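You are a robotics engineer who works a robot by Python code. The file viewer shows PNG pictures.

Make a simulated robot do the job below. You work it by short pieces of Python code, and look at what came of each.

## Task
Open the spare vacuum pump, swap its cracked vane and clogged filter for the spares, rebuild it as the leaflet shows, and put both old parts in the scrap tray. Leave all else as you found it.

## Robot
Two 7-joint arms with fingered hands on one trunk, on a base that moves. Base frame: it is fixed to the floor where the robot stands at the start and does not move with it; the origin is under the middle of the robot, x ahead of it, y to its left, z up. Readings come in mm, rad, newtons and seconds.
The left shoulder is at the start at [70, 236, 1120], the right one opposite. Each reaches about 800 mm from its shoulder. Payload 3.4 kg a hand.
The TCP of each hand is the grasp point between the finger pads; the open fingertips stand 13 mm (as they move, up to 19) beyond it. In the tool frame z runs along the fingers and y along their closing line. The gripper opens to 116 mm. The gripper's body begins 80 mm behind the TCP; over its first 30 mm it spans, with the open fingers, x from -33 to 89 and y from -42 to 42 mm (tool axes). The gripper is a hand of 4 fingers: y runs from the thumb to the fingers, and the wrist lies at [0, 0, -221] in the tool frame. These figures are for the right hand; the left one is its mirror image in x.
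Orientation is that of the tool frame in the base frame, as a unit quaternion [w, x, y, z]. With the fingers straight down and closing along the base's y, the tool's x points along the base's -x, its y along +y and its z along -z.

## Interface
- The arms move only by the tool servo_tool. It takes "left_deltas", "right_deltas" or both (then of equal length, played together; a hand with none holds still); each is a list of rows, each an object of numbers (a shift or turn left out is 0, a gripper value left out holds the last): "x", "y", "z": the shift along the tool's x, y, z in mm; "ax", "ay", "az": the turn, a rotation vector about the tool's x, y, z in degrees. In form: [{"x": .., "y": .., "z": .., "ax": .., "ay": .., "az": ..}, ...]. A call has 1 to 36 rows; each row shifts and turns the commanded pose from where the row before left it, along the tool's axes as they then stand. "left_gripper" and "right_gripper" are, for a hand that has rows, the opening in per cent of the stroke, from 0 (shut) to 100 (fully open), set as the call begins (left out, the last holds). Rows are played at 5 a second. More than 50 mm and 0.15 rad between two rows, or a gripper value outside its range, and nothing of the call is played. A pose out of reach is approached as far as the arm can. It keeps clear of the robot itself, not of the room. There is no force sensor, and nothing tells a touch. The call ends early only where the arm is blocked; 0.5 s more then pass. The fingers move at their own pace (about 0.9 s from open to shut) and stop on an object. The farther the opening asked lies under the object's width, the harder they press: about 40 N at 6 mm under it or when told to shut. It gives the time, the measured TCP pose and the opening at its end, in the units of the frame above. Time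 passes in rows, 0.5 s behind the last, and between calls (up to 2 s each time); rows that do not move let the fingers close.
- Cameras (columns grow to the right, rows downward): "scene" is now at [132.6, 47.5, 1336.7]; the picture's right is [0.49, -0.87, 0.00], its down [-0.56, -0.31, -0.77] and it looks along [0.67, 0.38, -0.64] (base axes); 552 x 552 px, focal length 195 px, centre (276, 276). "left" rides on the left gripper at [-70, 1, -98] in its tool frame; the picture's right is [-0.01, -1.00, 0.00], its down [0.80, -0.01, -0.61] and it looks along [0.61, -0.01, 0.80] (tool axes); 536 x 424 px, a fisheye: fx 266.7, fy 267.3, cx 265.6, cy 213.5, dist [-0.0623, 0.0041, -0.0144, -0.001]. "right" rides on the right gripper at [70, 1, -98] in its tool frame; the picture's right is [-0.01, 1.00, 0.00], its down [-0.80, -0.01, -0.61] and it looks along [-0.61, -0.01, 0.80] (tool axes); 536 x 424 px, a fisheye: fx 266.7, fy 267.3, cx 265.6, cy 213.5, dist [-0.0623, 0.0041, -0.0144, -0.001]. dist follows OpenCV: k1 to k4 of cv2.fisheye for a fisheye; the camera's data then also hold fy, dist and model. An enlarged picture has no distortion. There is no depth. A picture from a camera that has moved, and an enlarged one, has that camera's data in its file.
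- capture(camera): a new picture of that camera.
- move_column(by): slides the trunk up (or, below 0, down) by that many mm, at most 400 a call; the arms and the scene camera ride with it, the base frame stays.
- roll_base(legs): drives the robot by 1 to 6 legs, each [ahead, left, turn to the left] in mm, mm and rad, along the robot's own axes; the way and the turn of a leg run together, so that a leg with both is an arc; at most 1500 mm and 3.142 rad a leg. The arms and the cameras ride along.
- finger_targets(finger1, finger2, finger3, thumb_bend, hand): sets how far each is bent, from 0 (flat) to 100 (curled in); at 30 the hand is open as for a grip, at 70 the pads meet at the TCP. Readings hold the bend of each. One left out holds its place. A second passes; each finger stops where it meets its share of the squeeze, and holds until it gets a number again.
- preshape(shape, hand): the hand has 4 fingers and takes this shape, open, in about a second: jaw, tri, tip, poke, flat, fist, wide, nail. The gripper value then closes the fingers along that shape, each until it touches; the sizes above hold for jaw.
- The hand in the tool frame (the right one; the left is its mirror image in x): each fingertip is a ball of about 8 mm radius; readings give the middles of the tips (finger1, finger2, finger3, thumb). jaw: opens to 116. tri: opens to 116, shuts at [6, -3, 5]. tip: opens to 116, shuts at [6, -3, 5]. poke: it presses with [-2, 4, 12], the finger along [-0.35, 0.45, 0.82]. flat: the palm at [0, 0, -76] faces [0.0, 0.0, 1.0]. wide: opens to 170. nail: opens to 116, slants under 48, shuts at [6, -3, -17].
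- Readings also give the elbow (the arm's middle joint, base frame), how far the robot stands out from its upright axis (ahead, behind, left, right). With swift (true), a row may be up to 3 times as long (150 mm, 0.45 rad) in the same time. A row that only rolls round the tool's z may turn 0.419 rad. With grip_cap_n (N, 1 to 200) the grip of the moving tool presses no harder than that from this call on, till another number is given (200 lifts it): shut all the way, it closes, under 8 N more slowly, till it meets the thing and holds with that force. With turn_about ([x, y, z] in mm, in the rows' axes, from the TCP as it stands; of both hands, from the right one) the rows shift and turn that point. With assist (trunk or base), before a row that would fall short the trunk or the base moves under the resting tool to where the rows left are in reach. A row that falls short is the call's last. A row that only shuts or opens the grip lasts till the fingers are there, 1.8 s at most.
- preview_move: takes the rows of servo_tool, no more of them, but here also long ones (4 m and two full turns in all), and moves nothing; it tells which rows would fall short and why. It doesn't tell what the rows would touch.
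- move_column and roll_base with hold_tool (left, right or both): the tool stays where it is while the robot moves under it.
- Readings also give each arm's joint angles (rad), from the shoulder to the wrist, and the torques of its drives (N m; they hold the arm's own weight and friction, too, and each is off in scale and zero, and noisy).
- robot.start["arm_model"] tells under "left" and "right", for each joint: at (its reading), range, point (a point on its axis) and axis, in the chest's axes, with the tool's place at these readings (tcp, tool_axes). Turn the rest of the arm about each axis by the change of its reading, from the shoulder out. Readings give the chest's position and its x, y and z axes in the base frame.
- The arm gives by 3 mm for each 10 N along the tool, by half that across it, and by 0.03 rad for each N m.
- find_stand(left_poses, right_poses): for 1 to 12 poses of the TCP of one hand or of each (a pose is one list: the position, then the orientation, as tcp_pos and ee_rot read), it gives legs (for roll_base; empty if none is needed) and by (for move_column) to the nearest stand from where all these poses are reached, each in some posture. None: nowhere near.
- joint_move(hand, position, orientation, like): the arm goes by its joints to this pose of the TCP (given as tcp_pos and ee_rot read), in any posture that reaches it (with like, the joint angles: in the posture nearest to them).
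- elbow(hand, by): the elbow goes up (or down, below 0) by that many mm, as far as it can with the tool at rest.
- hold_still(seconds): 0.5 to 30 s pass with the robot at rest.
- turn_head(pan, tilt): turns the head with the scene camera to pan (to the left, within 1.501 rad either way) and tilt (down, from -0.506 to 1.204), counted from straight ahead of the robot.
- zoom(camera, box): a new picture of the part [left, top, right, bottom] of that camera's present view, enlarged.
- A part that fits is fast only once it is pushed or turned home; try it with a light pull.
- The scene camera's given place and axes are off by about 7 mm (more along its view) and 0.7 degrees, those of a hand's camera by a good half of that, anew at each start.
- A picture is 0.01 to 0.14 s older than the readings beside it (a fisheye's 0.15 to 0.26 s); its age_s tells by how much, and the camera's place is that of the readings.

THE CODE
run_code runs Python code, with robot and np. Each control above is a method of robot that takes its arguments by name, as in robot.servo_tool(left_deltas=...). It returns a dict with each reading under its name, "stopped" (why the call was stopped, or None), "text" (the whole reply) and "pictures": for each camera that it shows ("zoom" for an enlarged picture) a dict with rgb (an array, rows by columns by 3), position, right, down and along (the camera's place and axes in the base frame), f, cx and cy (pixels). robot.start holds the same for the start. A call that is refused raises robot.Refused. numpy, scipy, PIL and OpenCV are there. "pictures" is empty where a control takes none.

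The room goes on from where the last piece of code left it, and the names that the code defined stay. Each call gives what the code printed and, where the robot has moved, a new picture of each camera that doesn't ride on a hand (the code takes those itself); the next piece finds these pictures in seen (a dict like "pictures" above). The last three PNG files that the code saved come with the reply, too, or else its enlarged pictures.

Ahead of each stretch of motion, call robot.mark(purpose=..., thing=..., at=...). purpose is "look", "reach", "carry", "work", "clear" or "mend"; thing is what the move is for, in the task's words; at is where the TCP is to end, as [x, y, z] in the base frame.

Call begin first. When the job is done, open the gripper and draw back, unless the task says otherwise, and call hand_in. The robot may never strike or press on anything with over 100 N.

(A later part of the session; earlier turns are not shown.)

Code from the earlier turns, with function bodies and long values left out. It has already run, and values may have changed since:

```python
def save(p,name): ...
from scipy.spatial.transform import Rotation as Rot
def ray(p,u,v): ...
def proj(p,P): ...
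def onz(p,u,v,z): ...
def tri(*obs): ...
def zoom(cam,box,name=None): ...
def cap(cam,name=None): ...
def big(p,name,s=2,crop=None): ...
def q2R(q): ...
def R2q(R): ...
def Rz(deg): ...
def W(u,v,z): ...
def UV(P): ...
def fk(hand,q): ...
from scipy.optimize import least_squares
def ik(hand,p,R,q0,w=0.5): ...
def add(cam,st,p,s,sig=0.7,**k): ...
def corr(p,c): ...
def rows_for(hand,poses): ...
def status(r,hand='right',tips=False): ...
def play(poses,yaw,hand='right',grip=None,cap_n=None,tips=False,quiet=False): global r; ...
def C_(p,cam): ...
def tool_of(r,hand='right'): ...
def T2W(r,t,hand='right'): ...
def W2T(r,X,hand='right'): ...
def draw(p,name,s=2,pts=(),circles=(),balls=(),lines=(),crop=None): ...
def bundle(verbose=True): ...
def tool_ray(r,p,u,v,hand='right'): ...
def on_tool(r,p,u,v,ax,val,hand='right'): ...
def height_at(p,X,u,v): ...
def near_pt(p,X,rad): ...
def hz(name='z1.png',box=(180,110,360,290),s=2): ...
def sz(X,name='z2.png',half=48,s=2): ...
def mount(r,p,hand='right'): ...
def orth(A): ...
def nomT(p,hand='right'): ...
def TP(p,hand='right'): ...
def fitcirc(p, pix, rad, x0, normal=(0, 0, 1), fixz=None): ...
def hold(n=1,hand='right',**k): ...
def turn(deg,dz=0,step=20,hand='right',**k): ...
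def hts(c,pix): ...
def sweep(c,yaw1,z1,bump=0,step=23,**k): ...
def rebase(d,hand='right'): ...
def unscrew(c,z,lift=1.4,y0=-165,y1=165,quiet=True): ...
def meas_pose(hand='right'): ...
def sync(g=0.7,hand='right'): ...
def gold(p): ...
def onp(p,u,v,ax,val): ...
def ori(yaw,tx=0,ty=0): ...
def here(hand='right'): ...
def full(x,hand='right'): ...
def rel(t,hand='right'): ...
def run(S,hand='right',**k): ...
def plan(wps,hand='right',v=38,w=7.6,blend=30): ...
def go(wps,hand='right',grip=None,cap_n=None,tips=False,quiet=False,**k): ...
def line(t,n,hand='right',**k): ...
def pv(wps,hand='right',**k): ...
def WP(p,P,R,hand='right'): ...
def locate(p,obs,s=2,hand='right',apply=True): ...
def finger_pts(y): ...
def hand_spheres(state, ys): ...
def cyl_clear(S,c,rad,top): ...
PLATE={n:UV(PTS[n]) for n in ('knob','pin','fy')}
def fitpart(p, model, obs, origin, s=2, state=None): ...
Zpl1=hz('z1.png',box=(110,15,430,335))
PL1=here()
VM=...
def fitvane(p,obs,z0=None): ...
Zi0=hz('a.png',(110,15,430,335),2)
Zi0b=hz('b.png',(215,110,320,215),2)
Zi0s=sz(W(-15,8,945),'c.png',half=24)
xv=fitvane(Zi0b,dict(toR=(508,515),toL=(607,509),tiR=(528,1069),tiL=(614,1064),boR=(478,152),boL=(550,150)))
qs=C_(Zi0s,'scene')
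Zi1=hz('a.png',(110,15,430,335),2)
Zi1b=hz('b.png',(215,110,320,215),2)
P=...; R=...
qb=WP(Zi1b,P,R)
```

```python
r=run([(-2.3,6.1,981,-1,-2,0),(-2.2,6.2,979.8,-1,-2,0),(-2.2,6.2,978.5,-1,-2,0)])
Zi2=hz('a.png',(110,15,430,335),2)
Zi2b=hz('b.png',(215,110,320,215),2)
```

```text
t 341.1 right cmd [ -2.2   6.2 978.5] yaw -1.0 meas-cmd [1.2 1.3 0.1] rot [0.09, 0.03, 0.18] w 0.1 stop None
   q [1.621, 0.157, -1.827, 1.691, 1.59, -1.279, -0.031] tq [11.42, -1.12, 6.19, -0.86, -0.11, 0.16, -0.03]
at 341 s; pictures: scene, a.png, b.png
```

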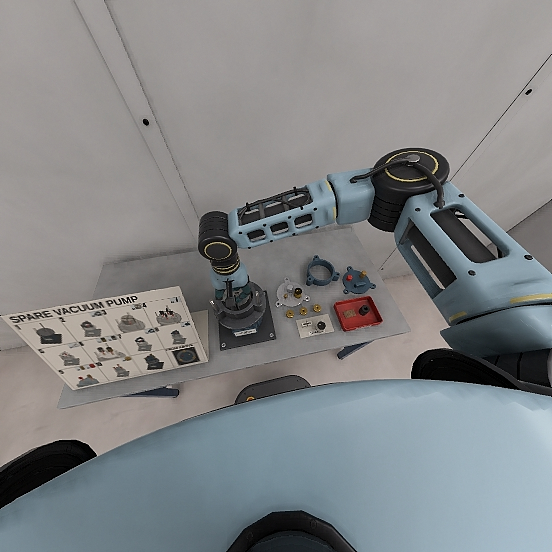

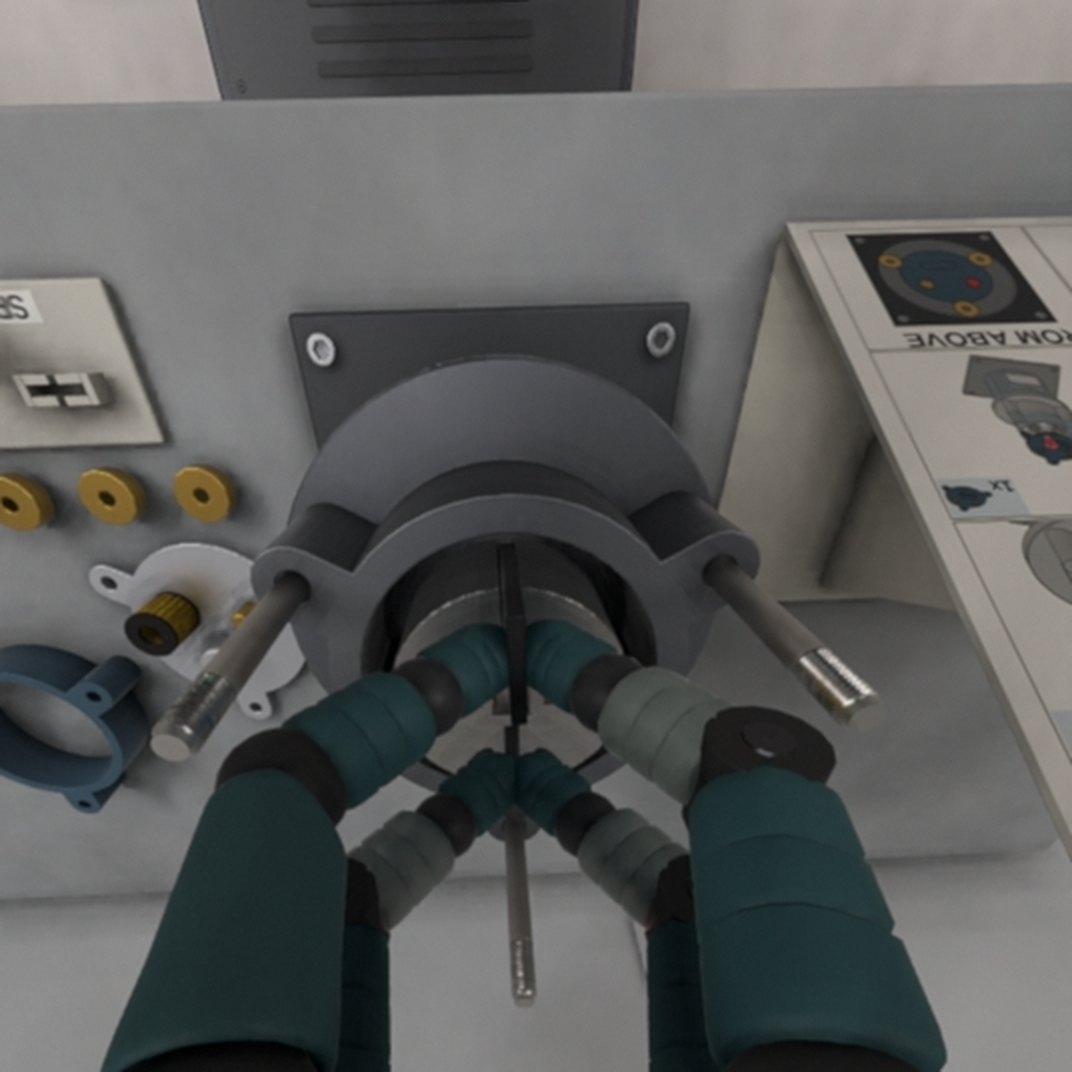

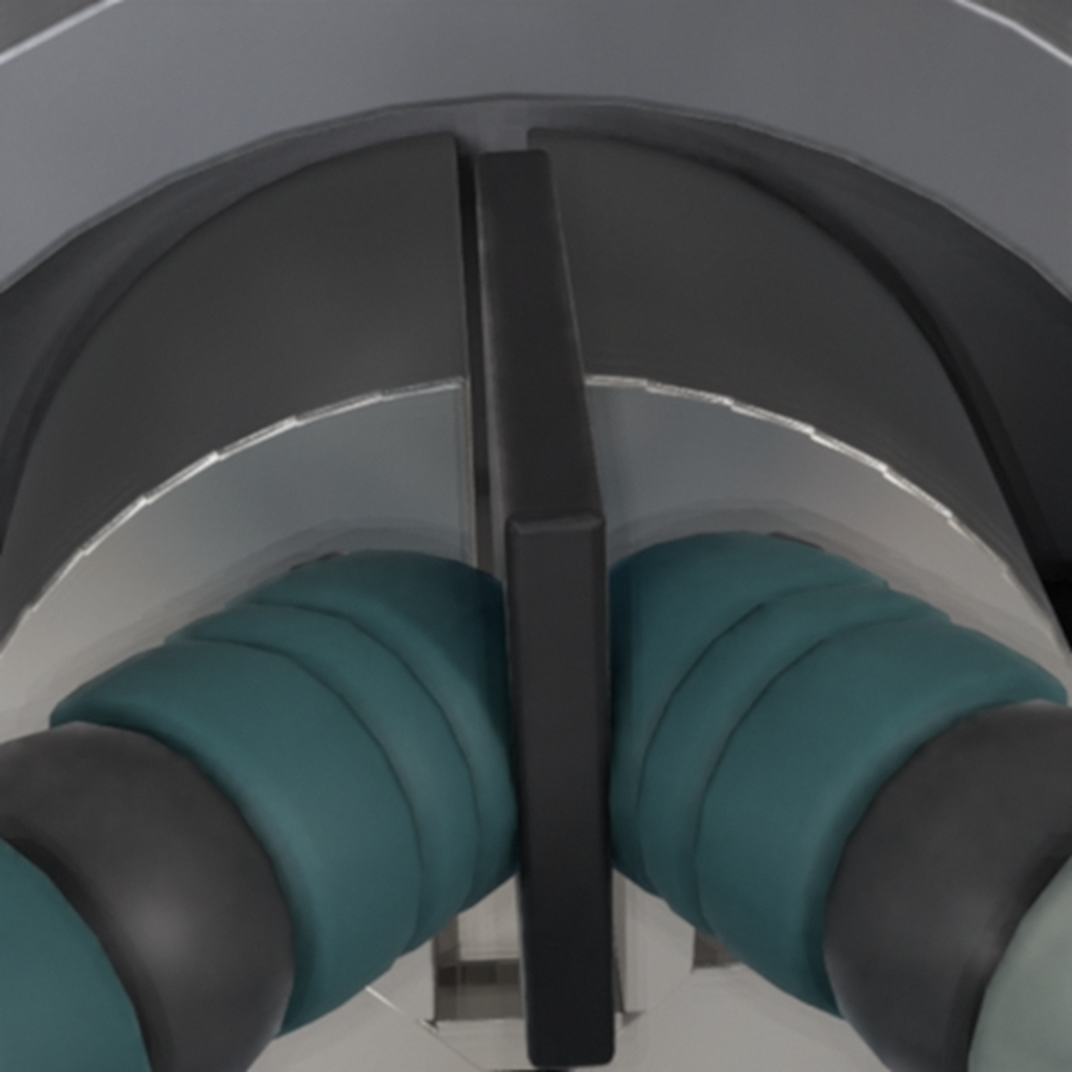

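```python
r=run([(-2.2,6.1,z,-1,-2,0) for z in (977,975,973,971,969)])
Zi3b=hz('a.png',(215,110,320,215),2)
d=np.abs(Zi3b['rgb'][70:530,248:300].astype(float)-Zi2b['rgb'][70:530,248:300]).mean(); print(d)
```

```text
t 342.5 right cmd [ -2.2   6.1 969. ] yaw -1.0 meas-cmd [ 1.6  0.7 -0.9] rot [0.07, -0.09, 0.18] w 0.1 stop None
   q [1.604, 0.157, -1.841, 1.688, 1.571, -1.265, -0.031] tq [11.37, -1.14, 6.12, -0.6, -0.12, 0.23, -0.07]
10.654110925306577
at 343 s; pictures: scene, a.png
```

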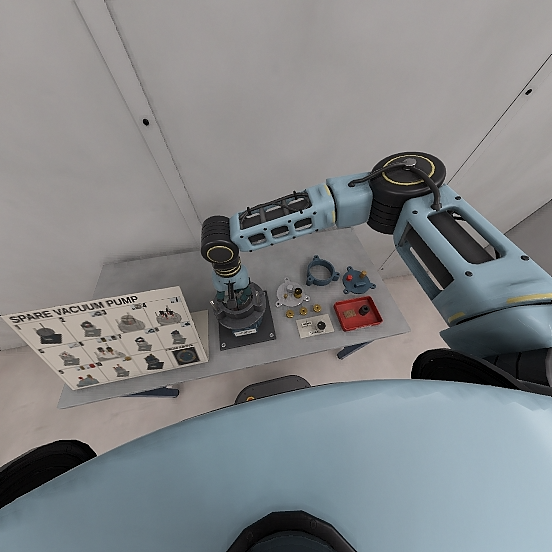

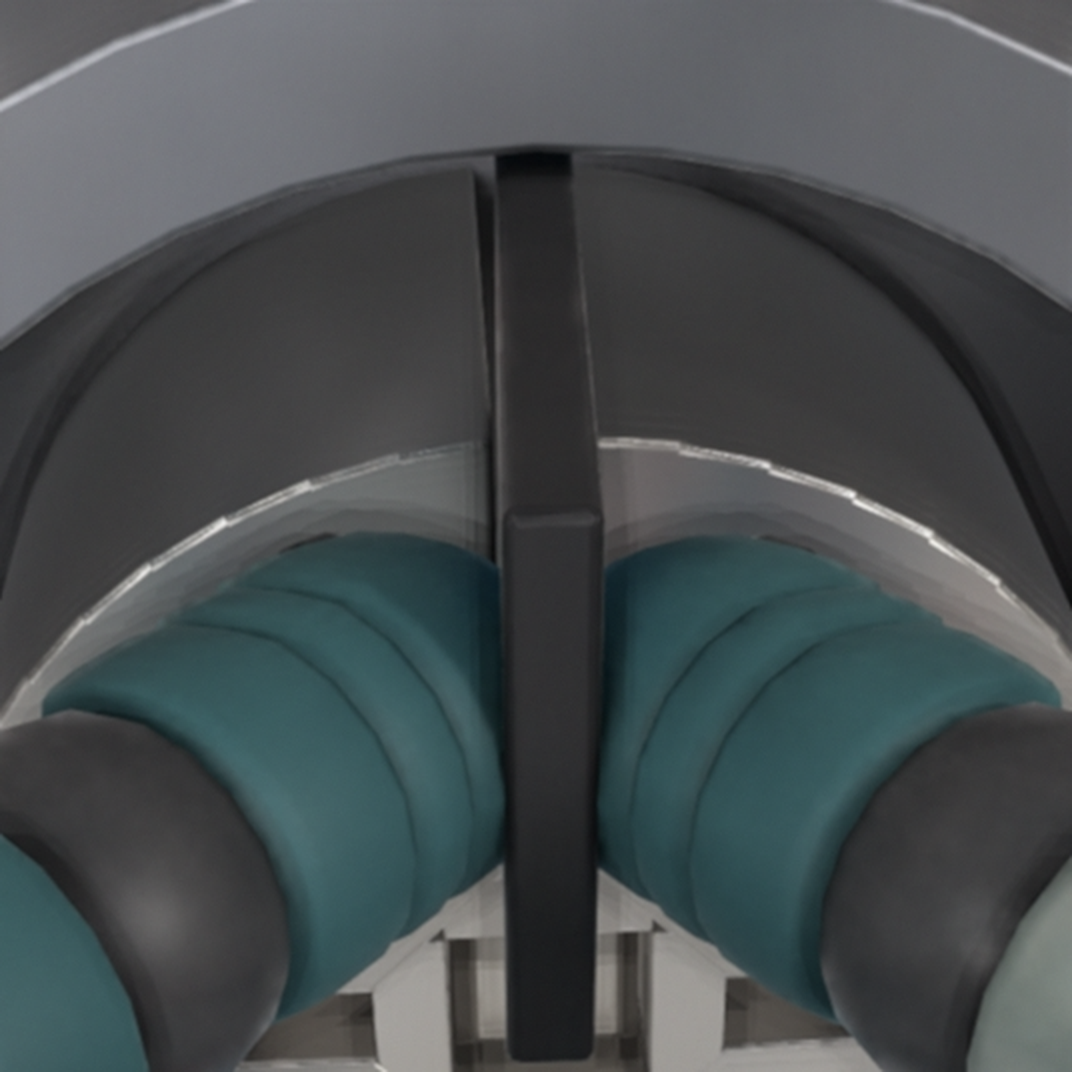

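```python
r=run([(-2.0,6.2,z,-1,-2,0) for z in (966,963,960,957,954,952,950.5)])
Zi4b=hz('a.png',(215,110,320,215),2)
robot.mark(purpose='clear',thing='spare vane',at=W(-2,6.2,950.5).tolist())
r=hold(5,grip=8,tips=True)
Zi5b=hz('b.png',(215,130,320,235),2)
Zi5s=sz(W(-15,8,945),'c.png',half=24)
```

```text
t 344.3 right cmd [ -2.    6.2 950.5] yaw -1.0 meas-cmd [ 0.6  0.1 -1.3] rot [0.09, 0.03, 0.18] w 0.1 stop None
   q [1.569, 0.147, -1.866, 1.665, 1.539, -1.239, -0.033] tq [11.13, 0.05, 6.32, -0.3, -0.13, 0.22, -0.06]
t 346.1 right cmd [ -2.    6.2 950.5] yaw -1.0 meas-cmd [ 0.5  0.1 -1.3] rot [0.09, 0.03, 0.18] w 9.6 stop None
   q [1.569, 0.147, -1.866, 1.667, 1.539, -1.237, -0.033] tq [11.78, -1.23, 6.43, -0.08, 0.0, 0.23, -0.06]
   tips [[19.2, 12.1, 5.6], [-18.9, 12.2, 4.0], [-19.5, -11.9, 5.1], [18.1, -12.6, 3.9]] [67.0, 67.0, 67.0, 66.0]
at 346 s; pictures: scene, a.png, b.png, c.png
```

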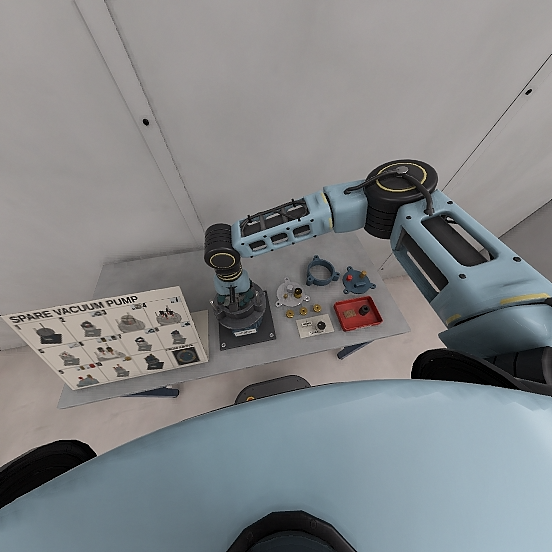

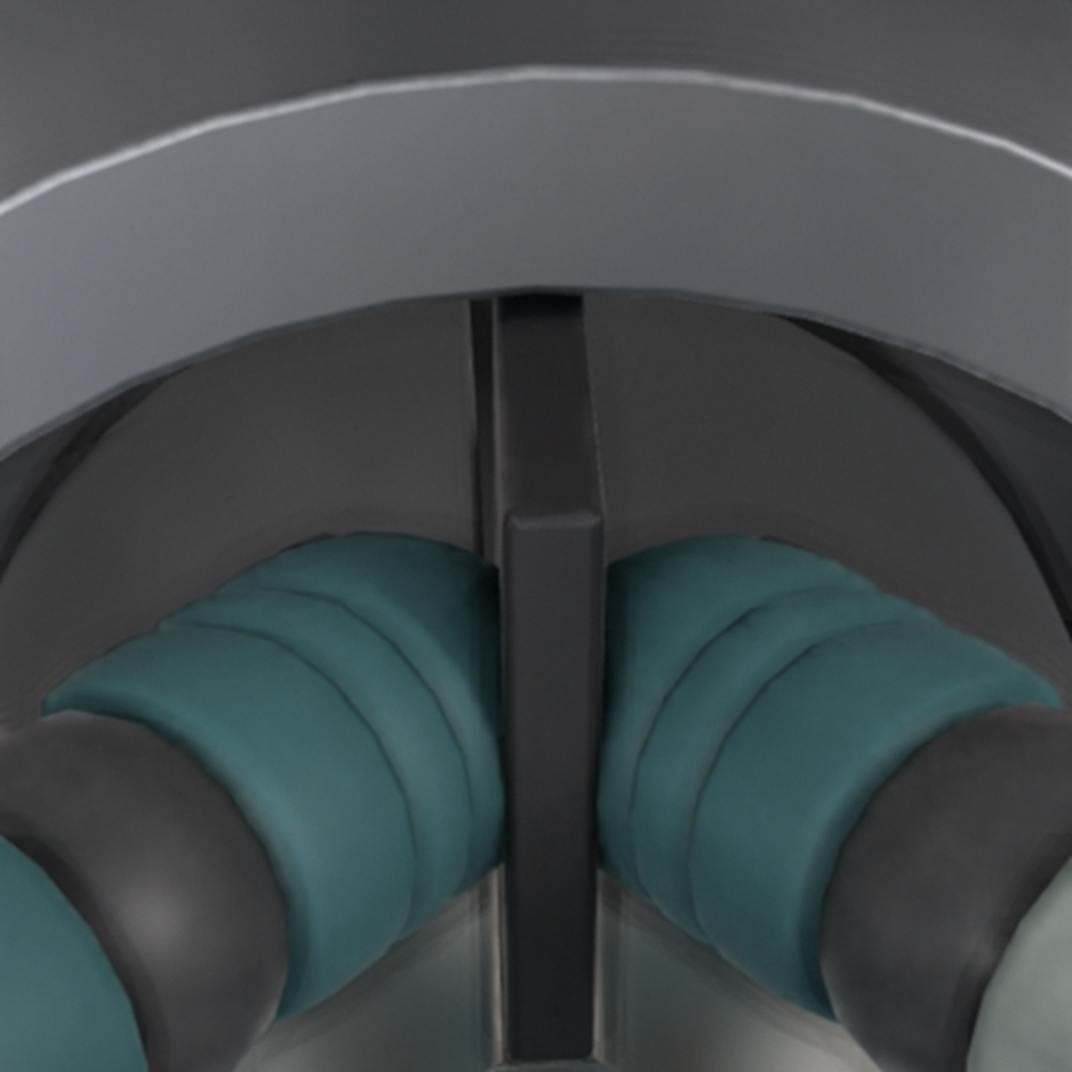

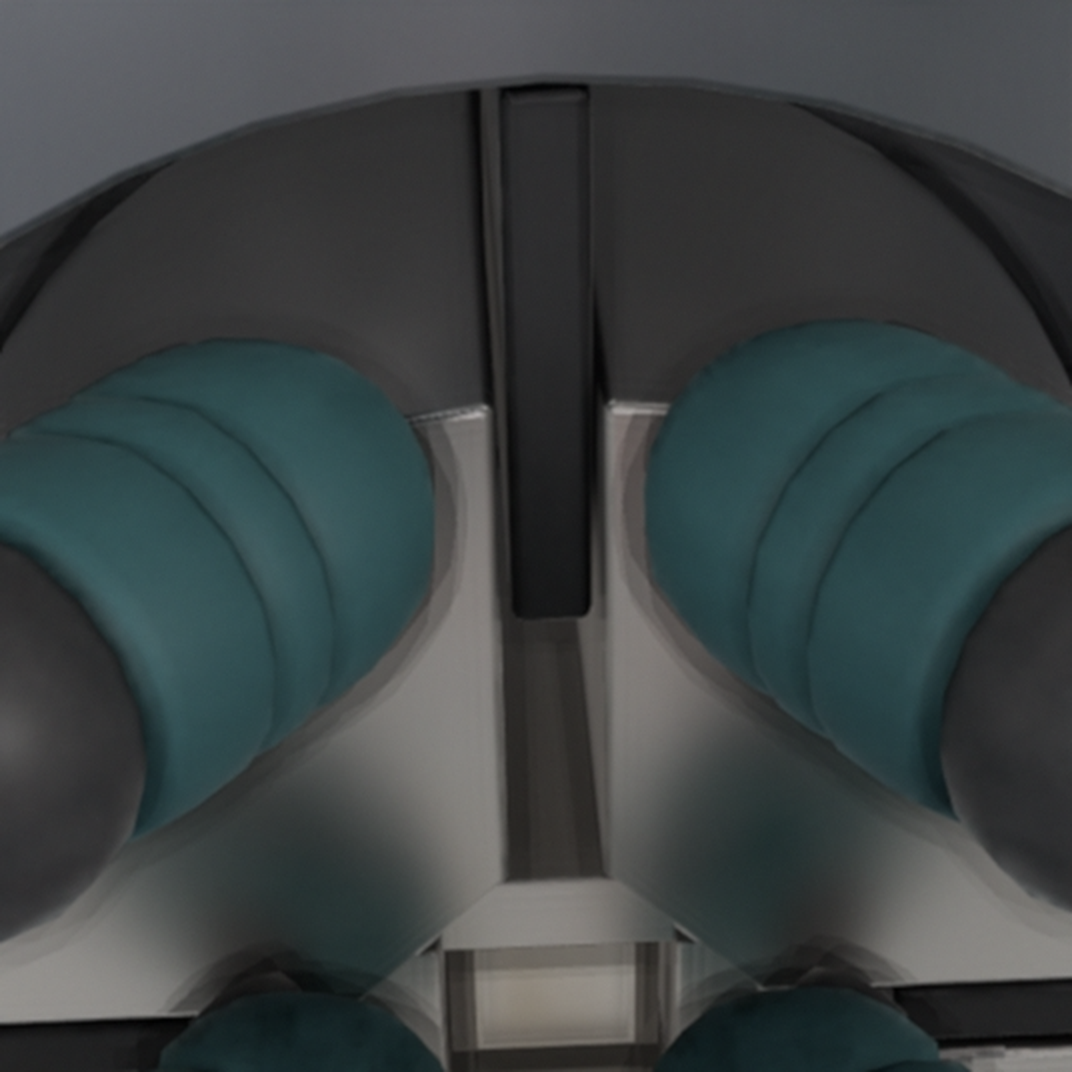

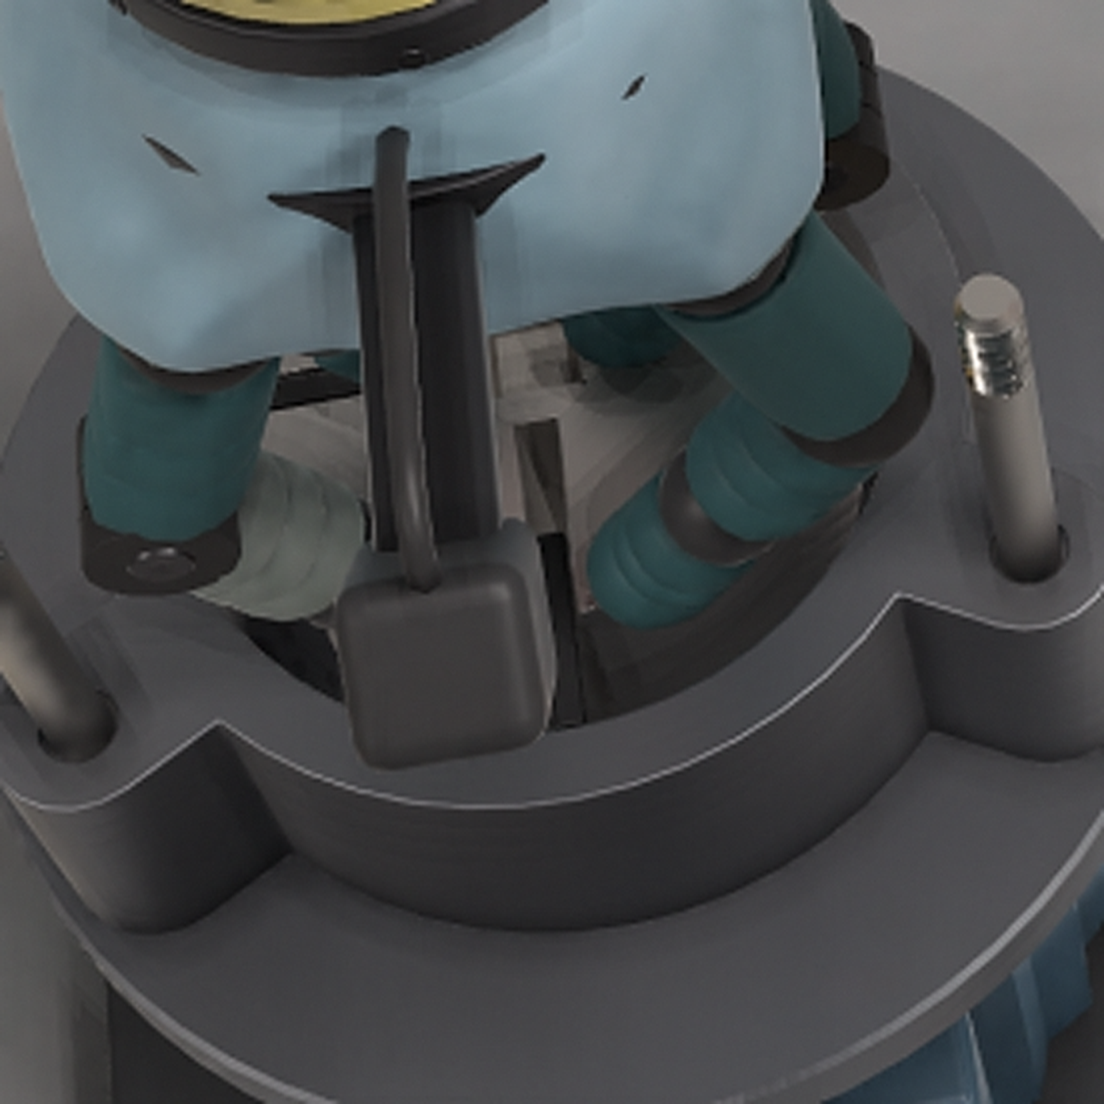

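```python
robot.mark(purpose='clear',thing='spare vane',at=W(-2,7,1005).tolist())
r=go([(-2,7,1005,0,-1,0)],v=24,quiet=True)
Zi6b=hz('c.png',(225,110,310,195),2)
robot.mark(purpose='reach',thing='end plate',at=W(116,-187,763).tolist())
r=go([(0,0,1050,0,0,0),(60,-160,1050),(115.5,-187.5,880,0,0,3.5),(115.5,-187.5,790)],grip=28,blend=40,tips=True)
Zpl6=hz('a.png',(110,15,430,335),2)
Zp21=sz(W(5,8,937),'b.png',half=30,s=2)
```

```text
t 351.1 right cmd [ 115.5 -187.5  790. ] yaw 0.0 meas-cmd [ 0.9 -1.1 -0.1] rot [0.06, -0.26, 0.21] w 33.0 stop None
   q [1.229, 0.358, -1.923, 1.065, 1.541, -1.047, -0.812] tq [12.71, -1.19, 4.66, -0.32, -0.04, 0.16, -0.05]
   tips [[19.1, 23.3, 4.7], [-19.5, 23.8, 5.6], [-18.7, -24.0, 5.0], [18.2, -23.6, 4.0]] [59.0, 59.0, 59.0, 58.0]
at 351 s; pictures: scene, c.png, a.png, b.png
```

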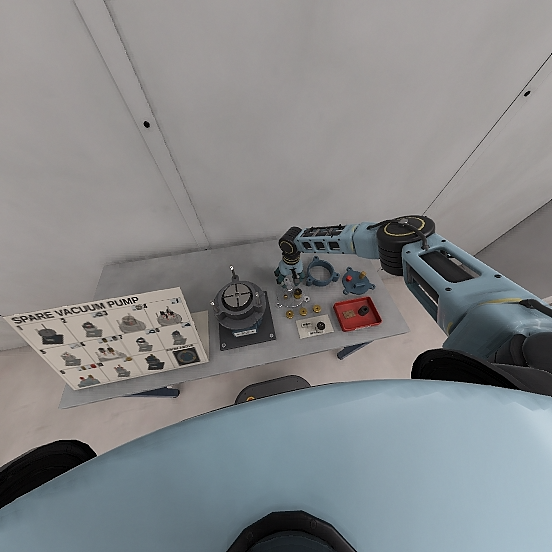

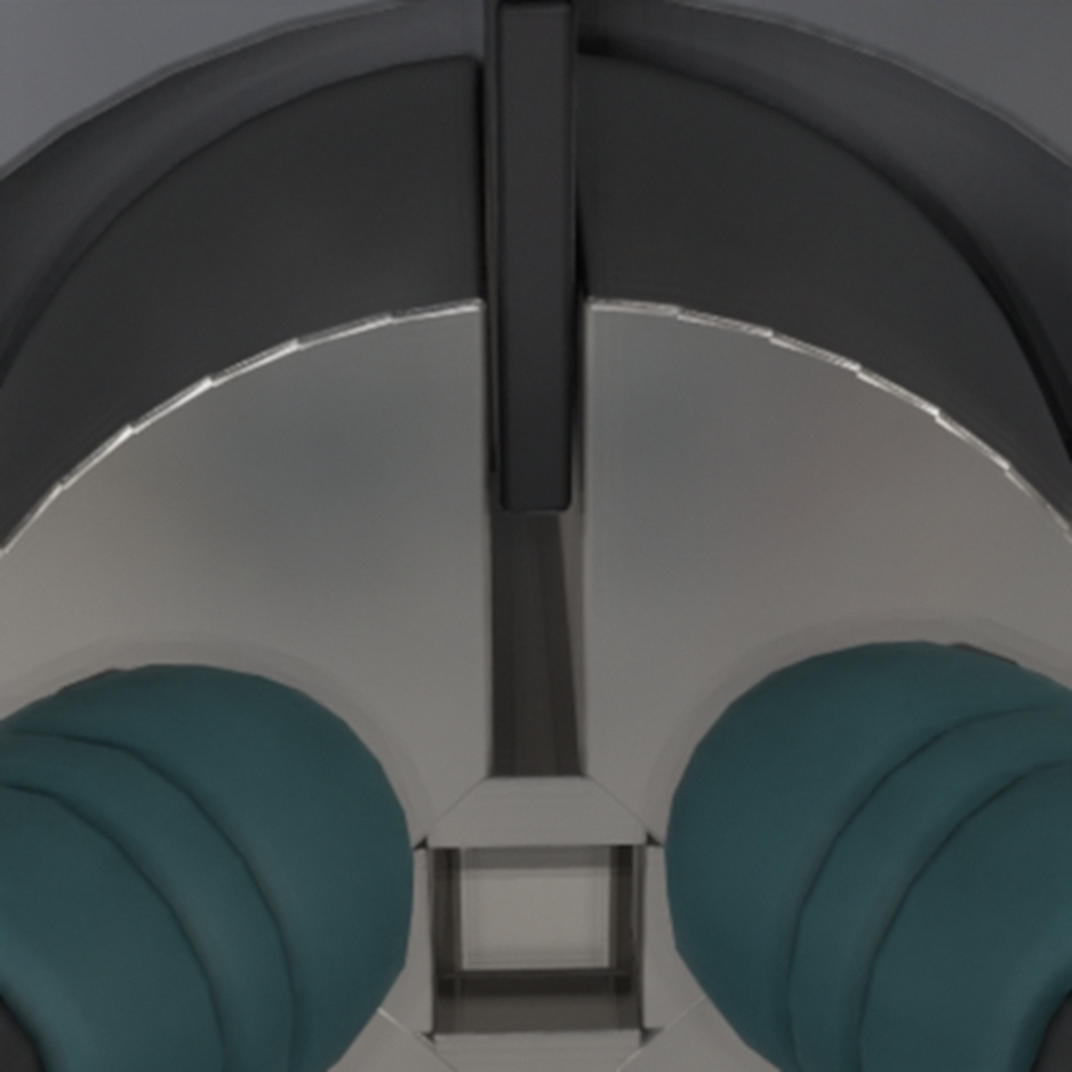

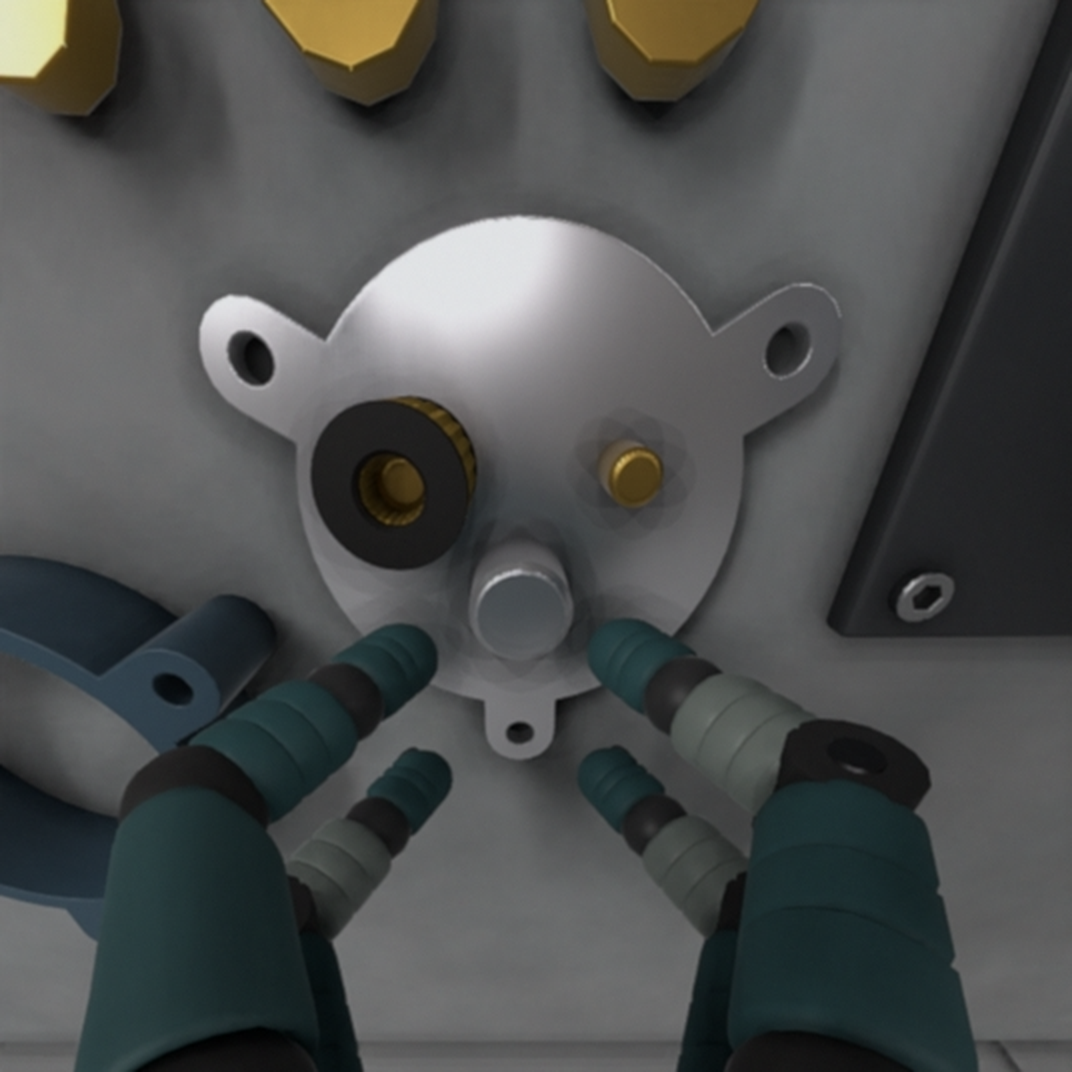

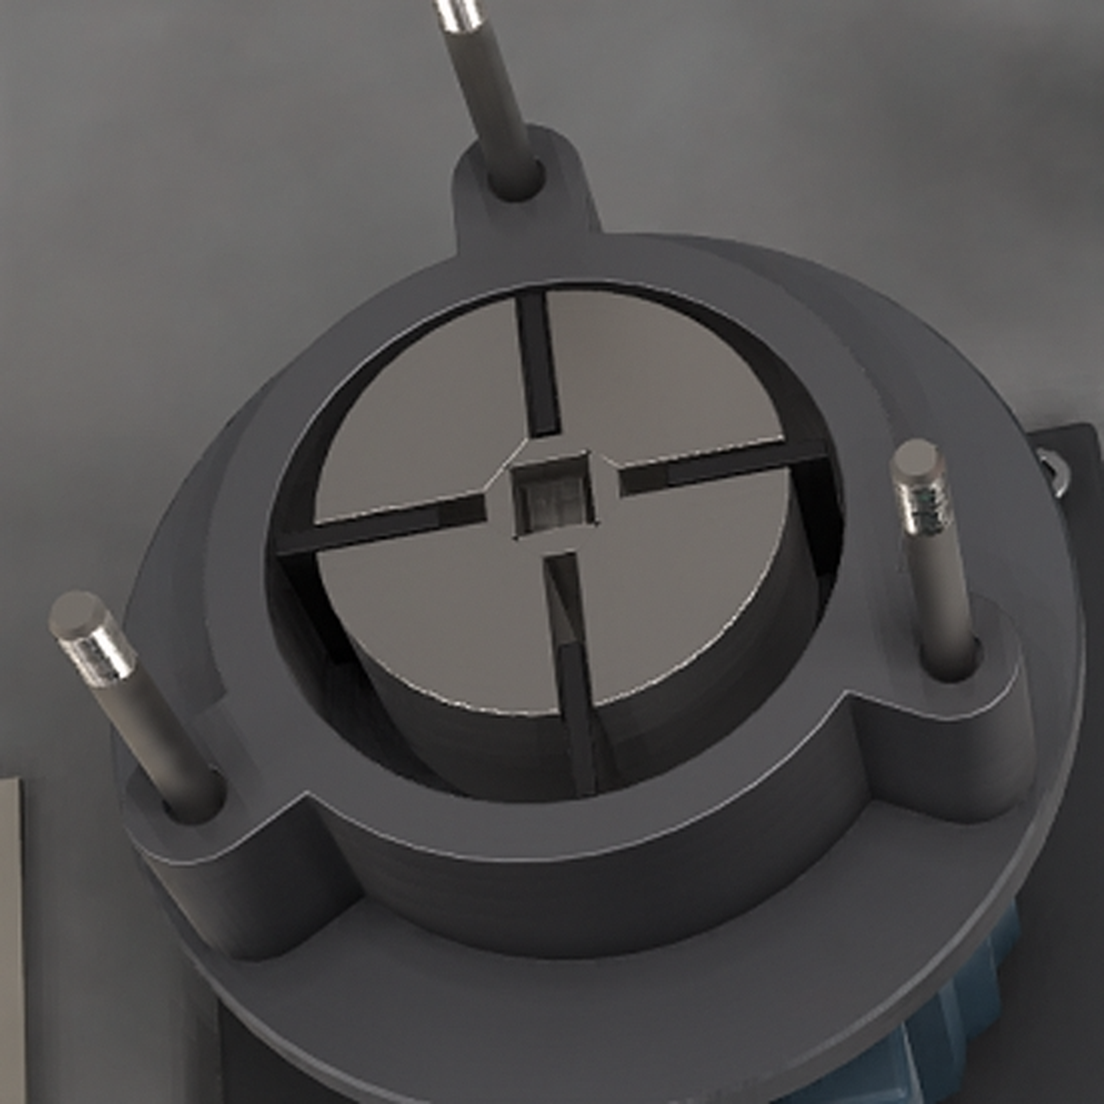

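```python
r=go([(115.5,-185.6,763.5,0,0,3.5)],v=12)
Zpl7=hz('a.png',(110,15,430,335),2)
print(PLATE, PL1)
big(Zpl1,'b.png',2)
```

```text
t 352.3 right cmd [ 115.5 -185.6  763.5] yaw 0.0 meas-cmd [ 0.8  0.4 -0.5] rot [0.09, -0.03, 0.1] w 33.0 stop None
   q [1.159, 0.293, -1.913, 0.939, 1.543, -1.018, -0.864] tq [12.7, -1.23, 4.22, -0.87, -0.07, 0.12, -0.06]
{'knob': array([ 29. ,   8.1, 966.8]), 'pin': array([ -0.4,  33.3, 964.5]), 'fy': array([ -1.2, -16.7, 977.5]), 'cR': array([-26. , -33.9, 944.5]), 'cL': array([-25.3,  50.7, 944.5]), 'hFR': array([-23.1, -51.5, 944.5]), 'hFL': array([-22.3,  68.1, 944.5]), 'hB': array([ 80.6,   7.6, 944.5])} [  49.     7.  1043.3    0.     0.     4. ]
at 352 s; pictures: scene, a.png, b.png
```

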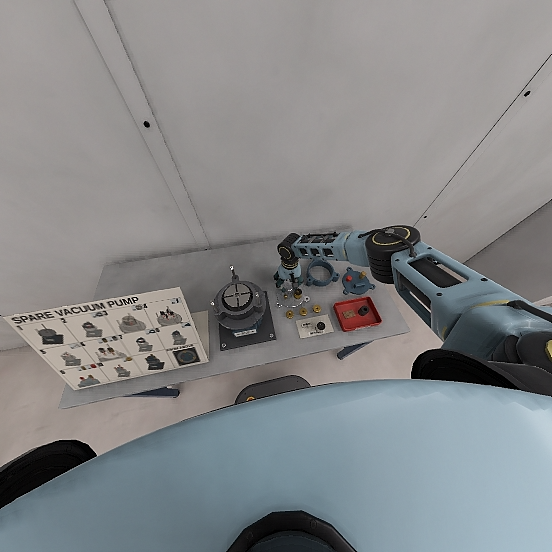

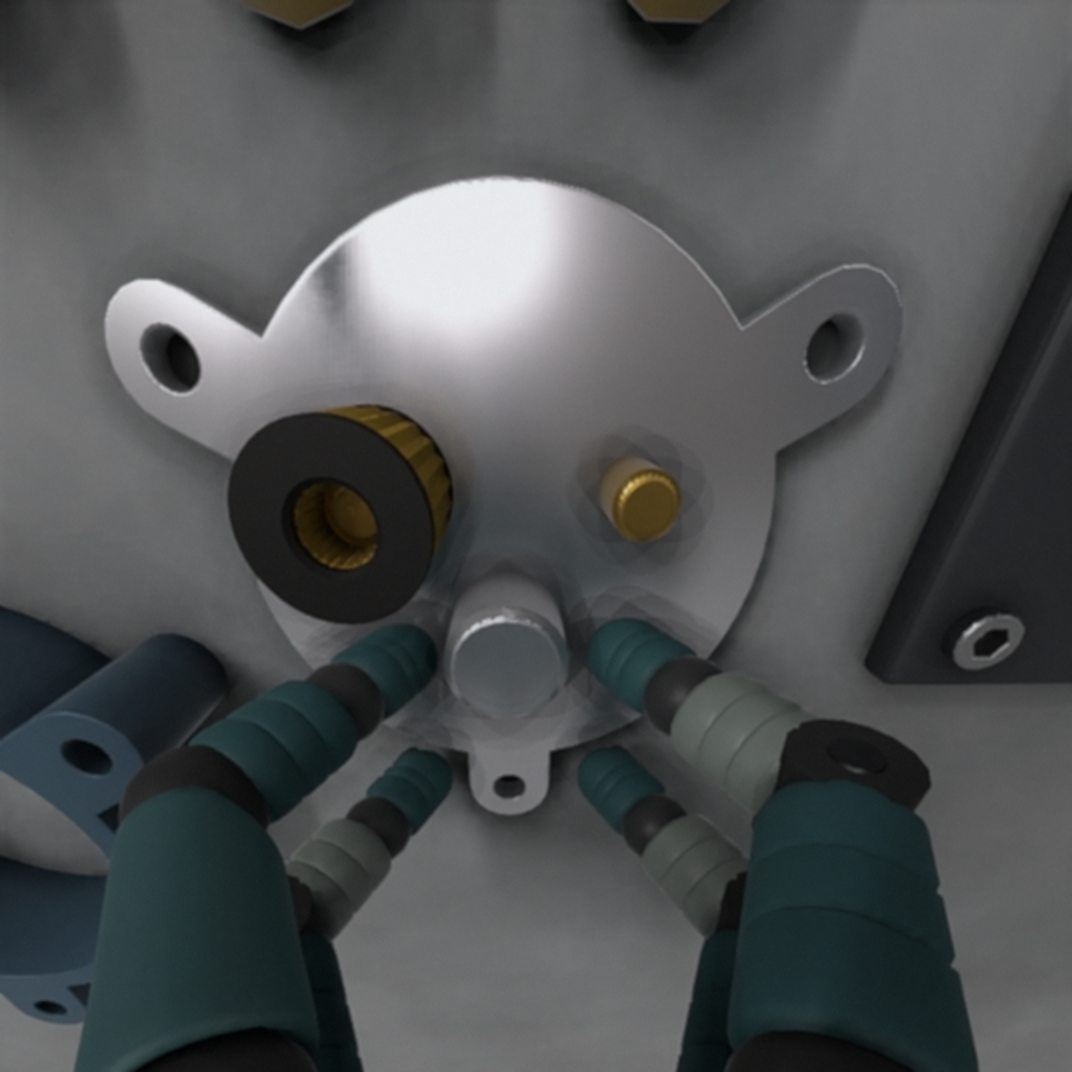

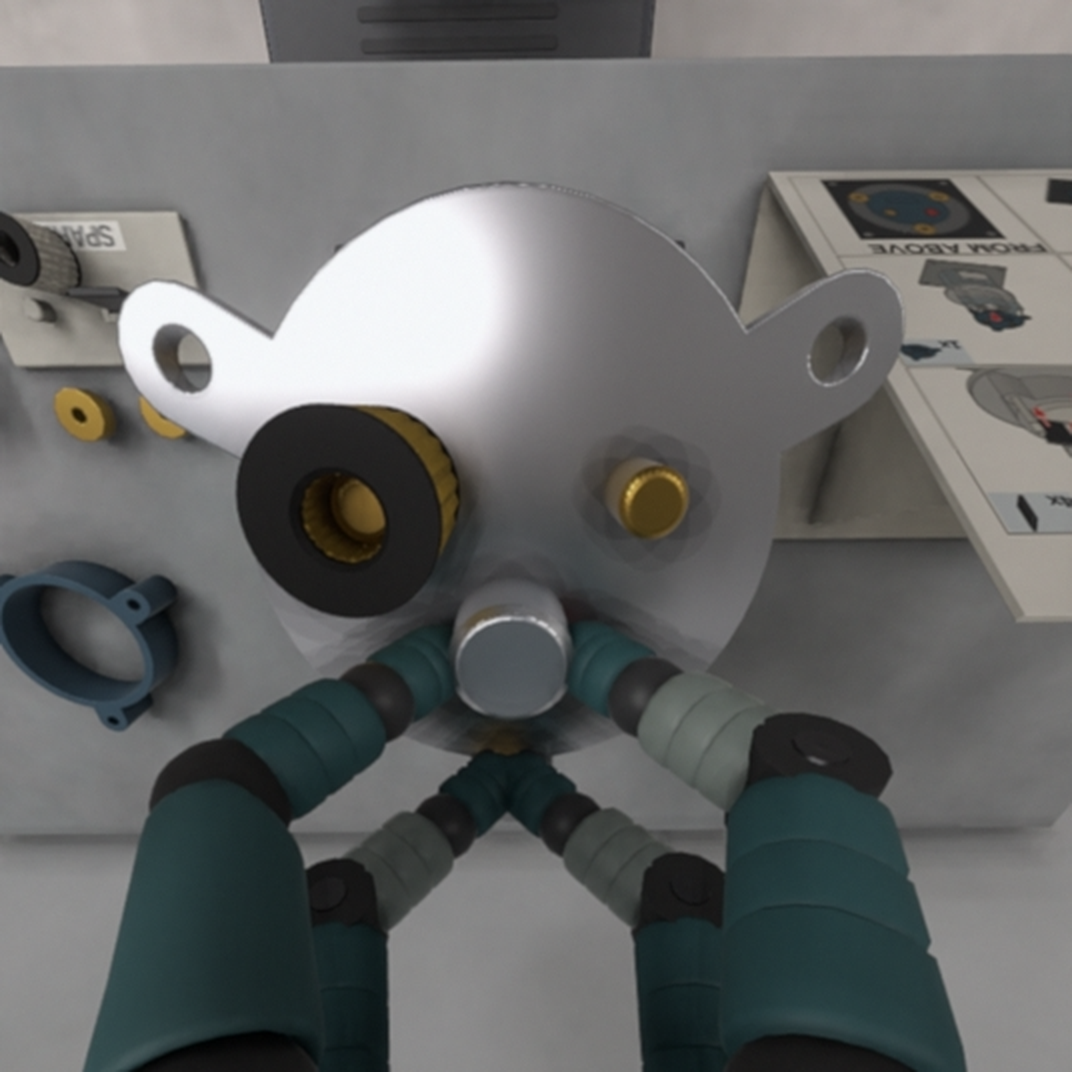

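```python
r=run([(115.5,-186.3,763.5,0,0,3.5)]*8,grip=0,cap_n=20,tips=True)
robot.mark(purpose='carry',thing='end plate',at=W(49,7,958).tolist())
r=run([(115.5,-186.3,z,0,0,3.8) for z in (766,771,779,790,803)],tips=True)
Zpl8=hz('a.png',(110,15,430,335),2)
```

```text
t 355.0 right cmd [ 115.5 -186.3  763.5] yaw 0.0 meas-cmd [ 1.1  0.7 -0.9] rot [-0.02, -0.02, 0.1] w 16.3 stop None
   q [1.159, 0.295, -1.913, 0.939, 1.541, -1.016, -0.864] tq [13.27, -0.41, 4.29, -0.07, 0.02, -0.04, -0.07]
   tips [[19.7, 17.2, 4.0], [-18.8, 5.0, 2.3], [-17.9, -6.3, 3.9], [18.5, -19.0, 3.9]] [64.0, 72.0, 71.0, 61.0]
t 356.6 right cmd [ 115.5 -186.3  803. ] yaw 0.0 meas-cmd [ 3.1 -0.3 -1.2] rot [0.15, 0.01, 0.21] w 16.3 stop None
   q [1.239, 0.37, -1.89, 1.087, 1.532, -1.086, -0.808] tq [14.54, -1.04, 5.73, -0.38, 0.09, -0.14, -0.07]
   tips [[18.7, 16.7, 4.0], [-18.8, 5.0, 2.3], [-18.6, -4.9, 2.9], [19.6, -18.0, 4.2]] [64.0, 72.0, 72.0, 61.0]
at 357 s; pictures: scene, a.png
```

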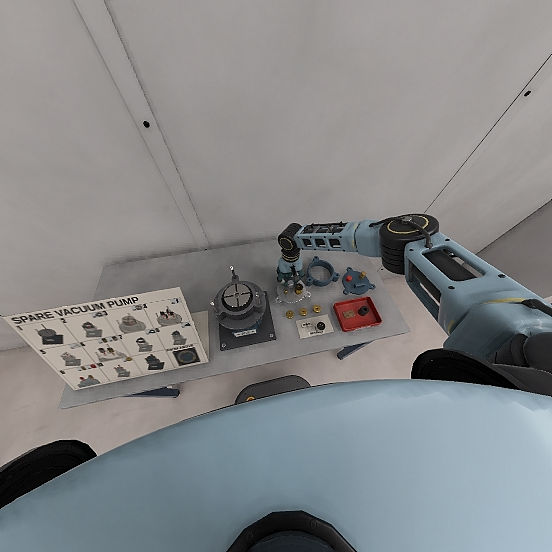

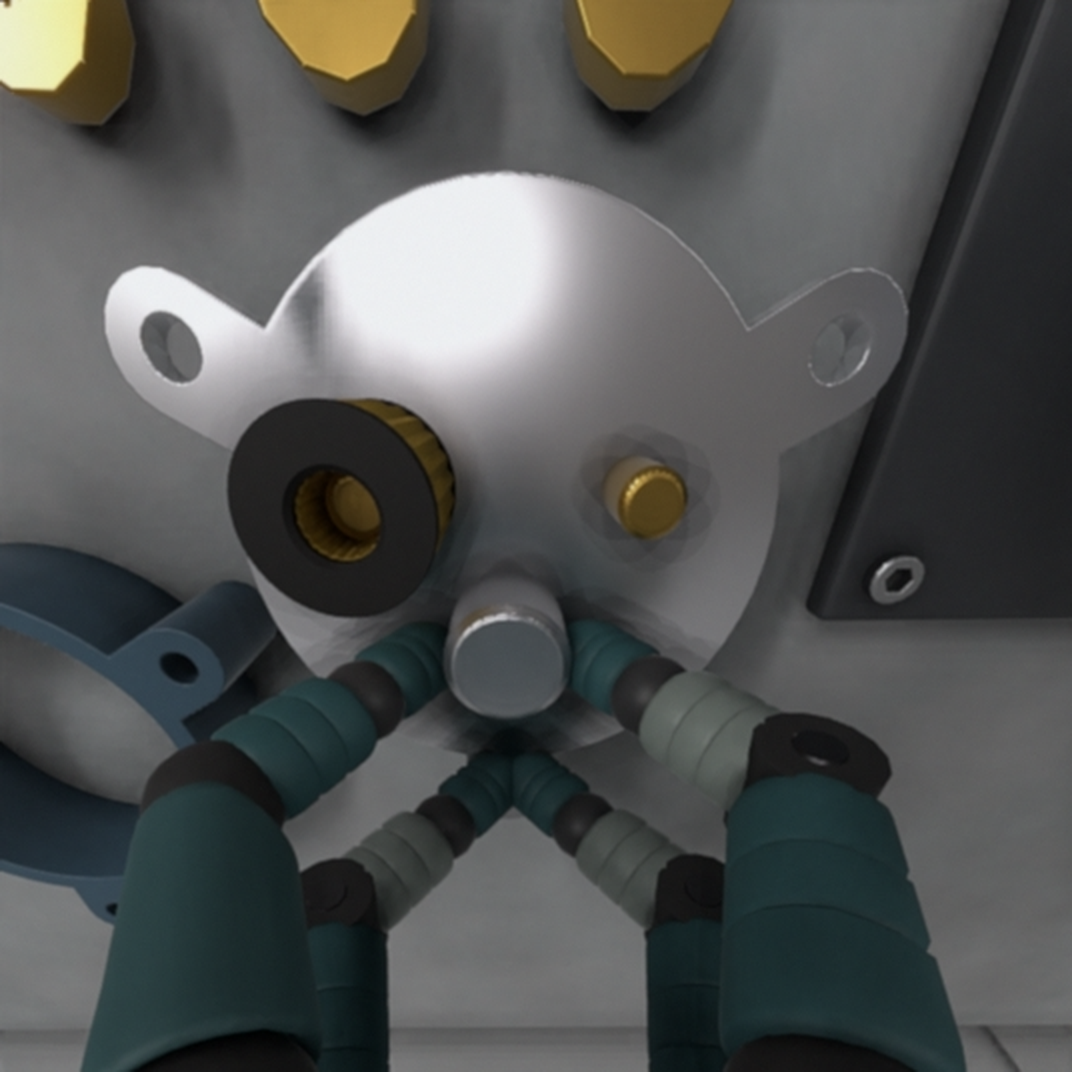

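```python
def partpose_tool(p,model,obs,state,s=2):
    # rigid map (table coordinates when seated) -> tool frame
    t=TP(p); P,R=W(*state[:3]),ori(*state[3:]); M={n:R.T@(W(*model[n])-P) for n in model}
    c=np.mean([M[n] for n in obs],0)
    def X(x,m): return c+x[:3]+Rot.from_rotvec(np.radians(x[3:])).apply(m-c)
    so=least_squares(lambda x: np.concatenate([proj(t,X(x,M[n]))-np.array(uv)/s for n,uv in obs.items()]),np.zeros(6))
    print('  res',np.round(so.fun,1))
    return lambda m: X(so.x,R.T@(W(*m)-P))
def seatstate(T,state):
    pts=[(-23.6,-51.7,945),(-22.7,68.2,945),(80.7,7.6,945)]
    so=least_squares(lambda s: np.concatenate([W(*s[:3])+ori(*s[3:])@T(m)-W(*m) for m in pts]),np.array(state,float))
    print('  seat state',np.round(so.x,2).tolist()); return so.x
o8=dict(hFR=(171,347),hFL=(839,350),cR=(265,328),cL=(749,330),pin=(654,505),knob=(510,668))
T8=partpose_tool(Zpl8,PLATE,o8,(49,7,958,0,0,4)); s8=seatstate(T8,(49,7,958,0,0,4))
o1=dict(hFR=(183,358),hFL=(837,350),cR=(273,337),cL=(746,334),pin=(656,505),knob=(513,667))
T1=partpose_tool(Zpl1,PLATE,o1,(49,7,958,0,0,4)); s1=seatstate(T1,(49,7,958,0,0,4))
```

```text
res [-0.4  0.6  0.5  0.3  0.2 -0.2 -0.5  0.   0.7  0.1 -0.5 -1. ]
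  seat state [50.98, 9.25, 958.52, 0.49, -0.51, 3.05]
  res [-0.6  0.4  0.3  0.8  0.4  0.2 -0.  -0.6  0.  -0.1 -0.1 -0.7]
  seat state [50.45, 8.18, 959.11, -0.16, -0.11, 3.97]
at 357 s; pictures: none, as the robot has not moved
```

```python
r=go([(85,-178,1068,0.3,-0.4,3.1),(49.8,8.2,1068,0.4,-0.6,3.1),(49.8,8.2,1044)],blend=42,v=34,quiet=True)
r=go([(49.8,8.2,1031)],v=8)
Zpl9=hz('a.png',(110,15,430,335),2)
p=sz(W(15,8,1005),'b.png',half=42)
```

```text
t 361.3 right cmd [  49.8    8.2 1031. ] yaw 0.4 meas-cmd [-0.3 -0.4 -0.1] rot [0.01, -0.06, -0.3] w 16.2 stop None
   q [1.665, 0.105, -1.733, 1.431, 1.737, -1.436, -0.272] tq [13.32, 0.68, 6.93, -1.41, 0.06, 0.08, -0.13]
at 361 s; pictures: scene, a.png, b.png
```

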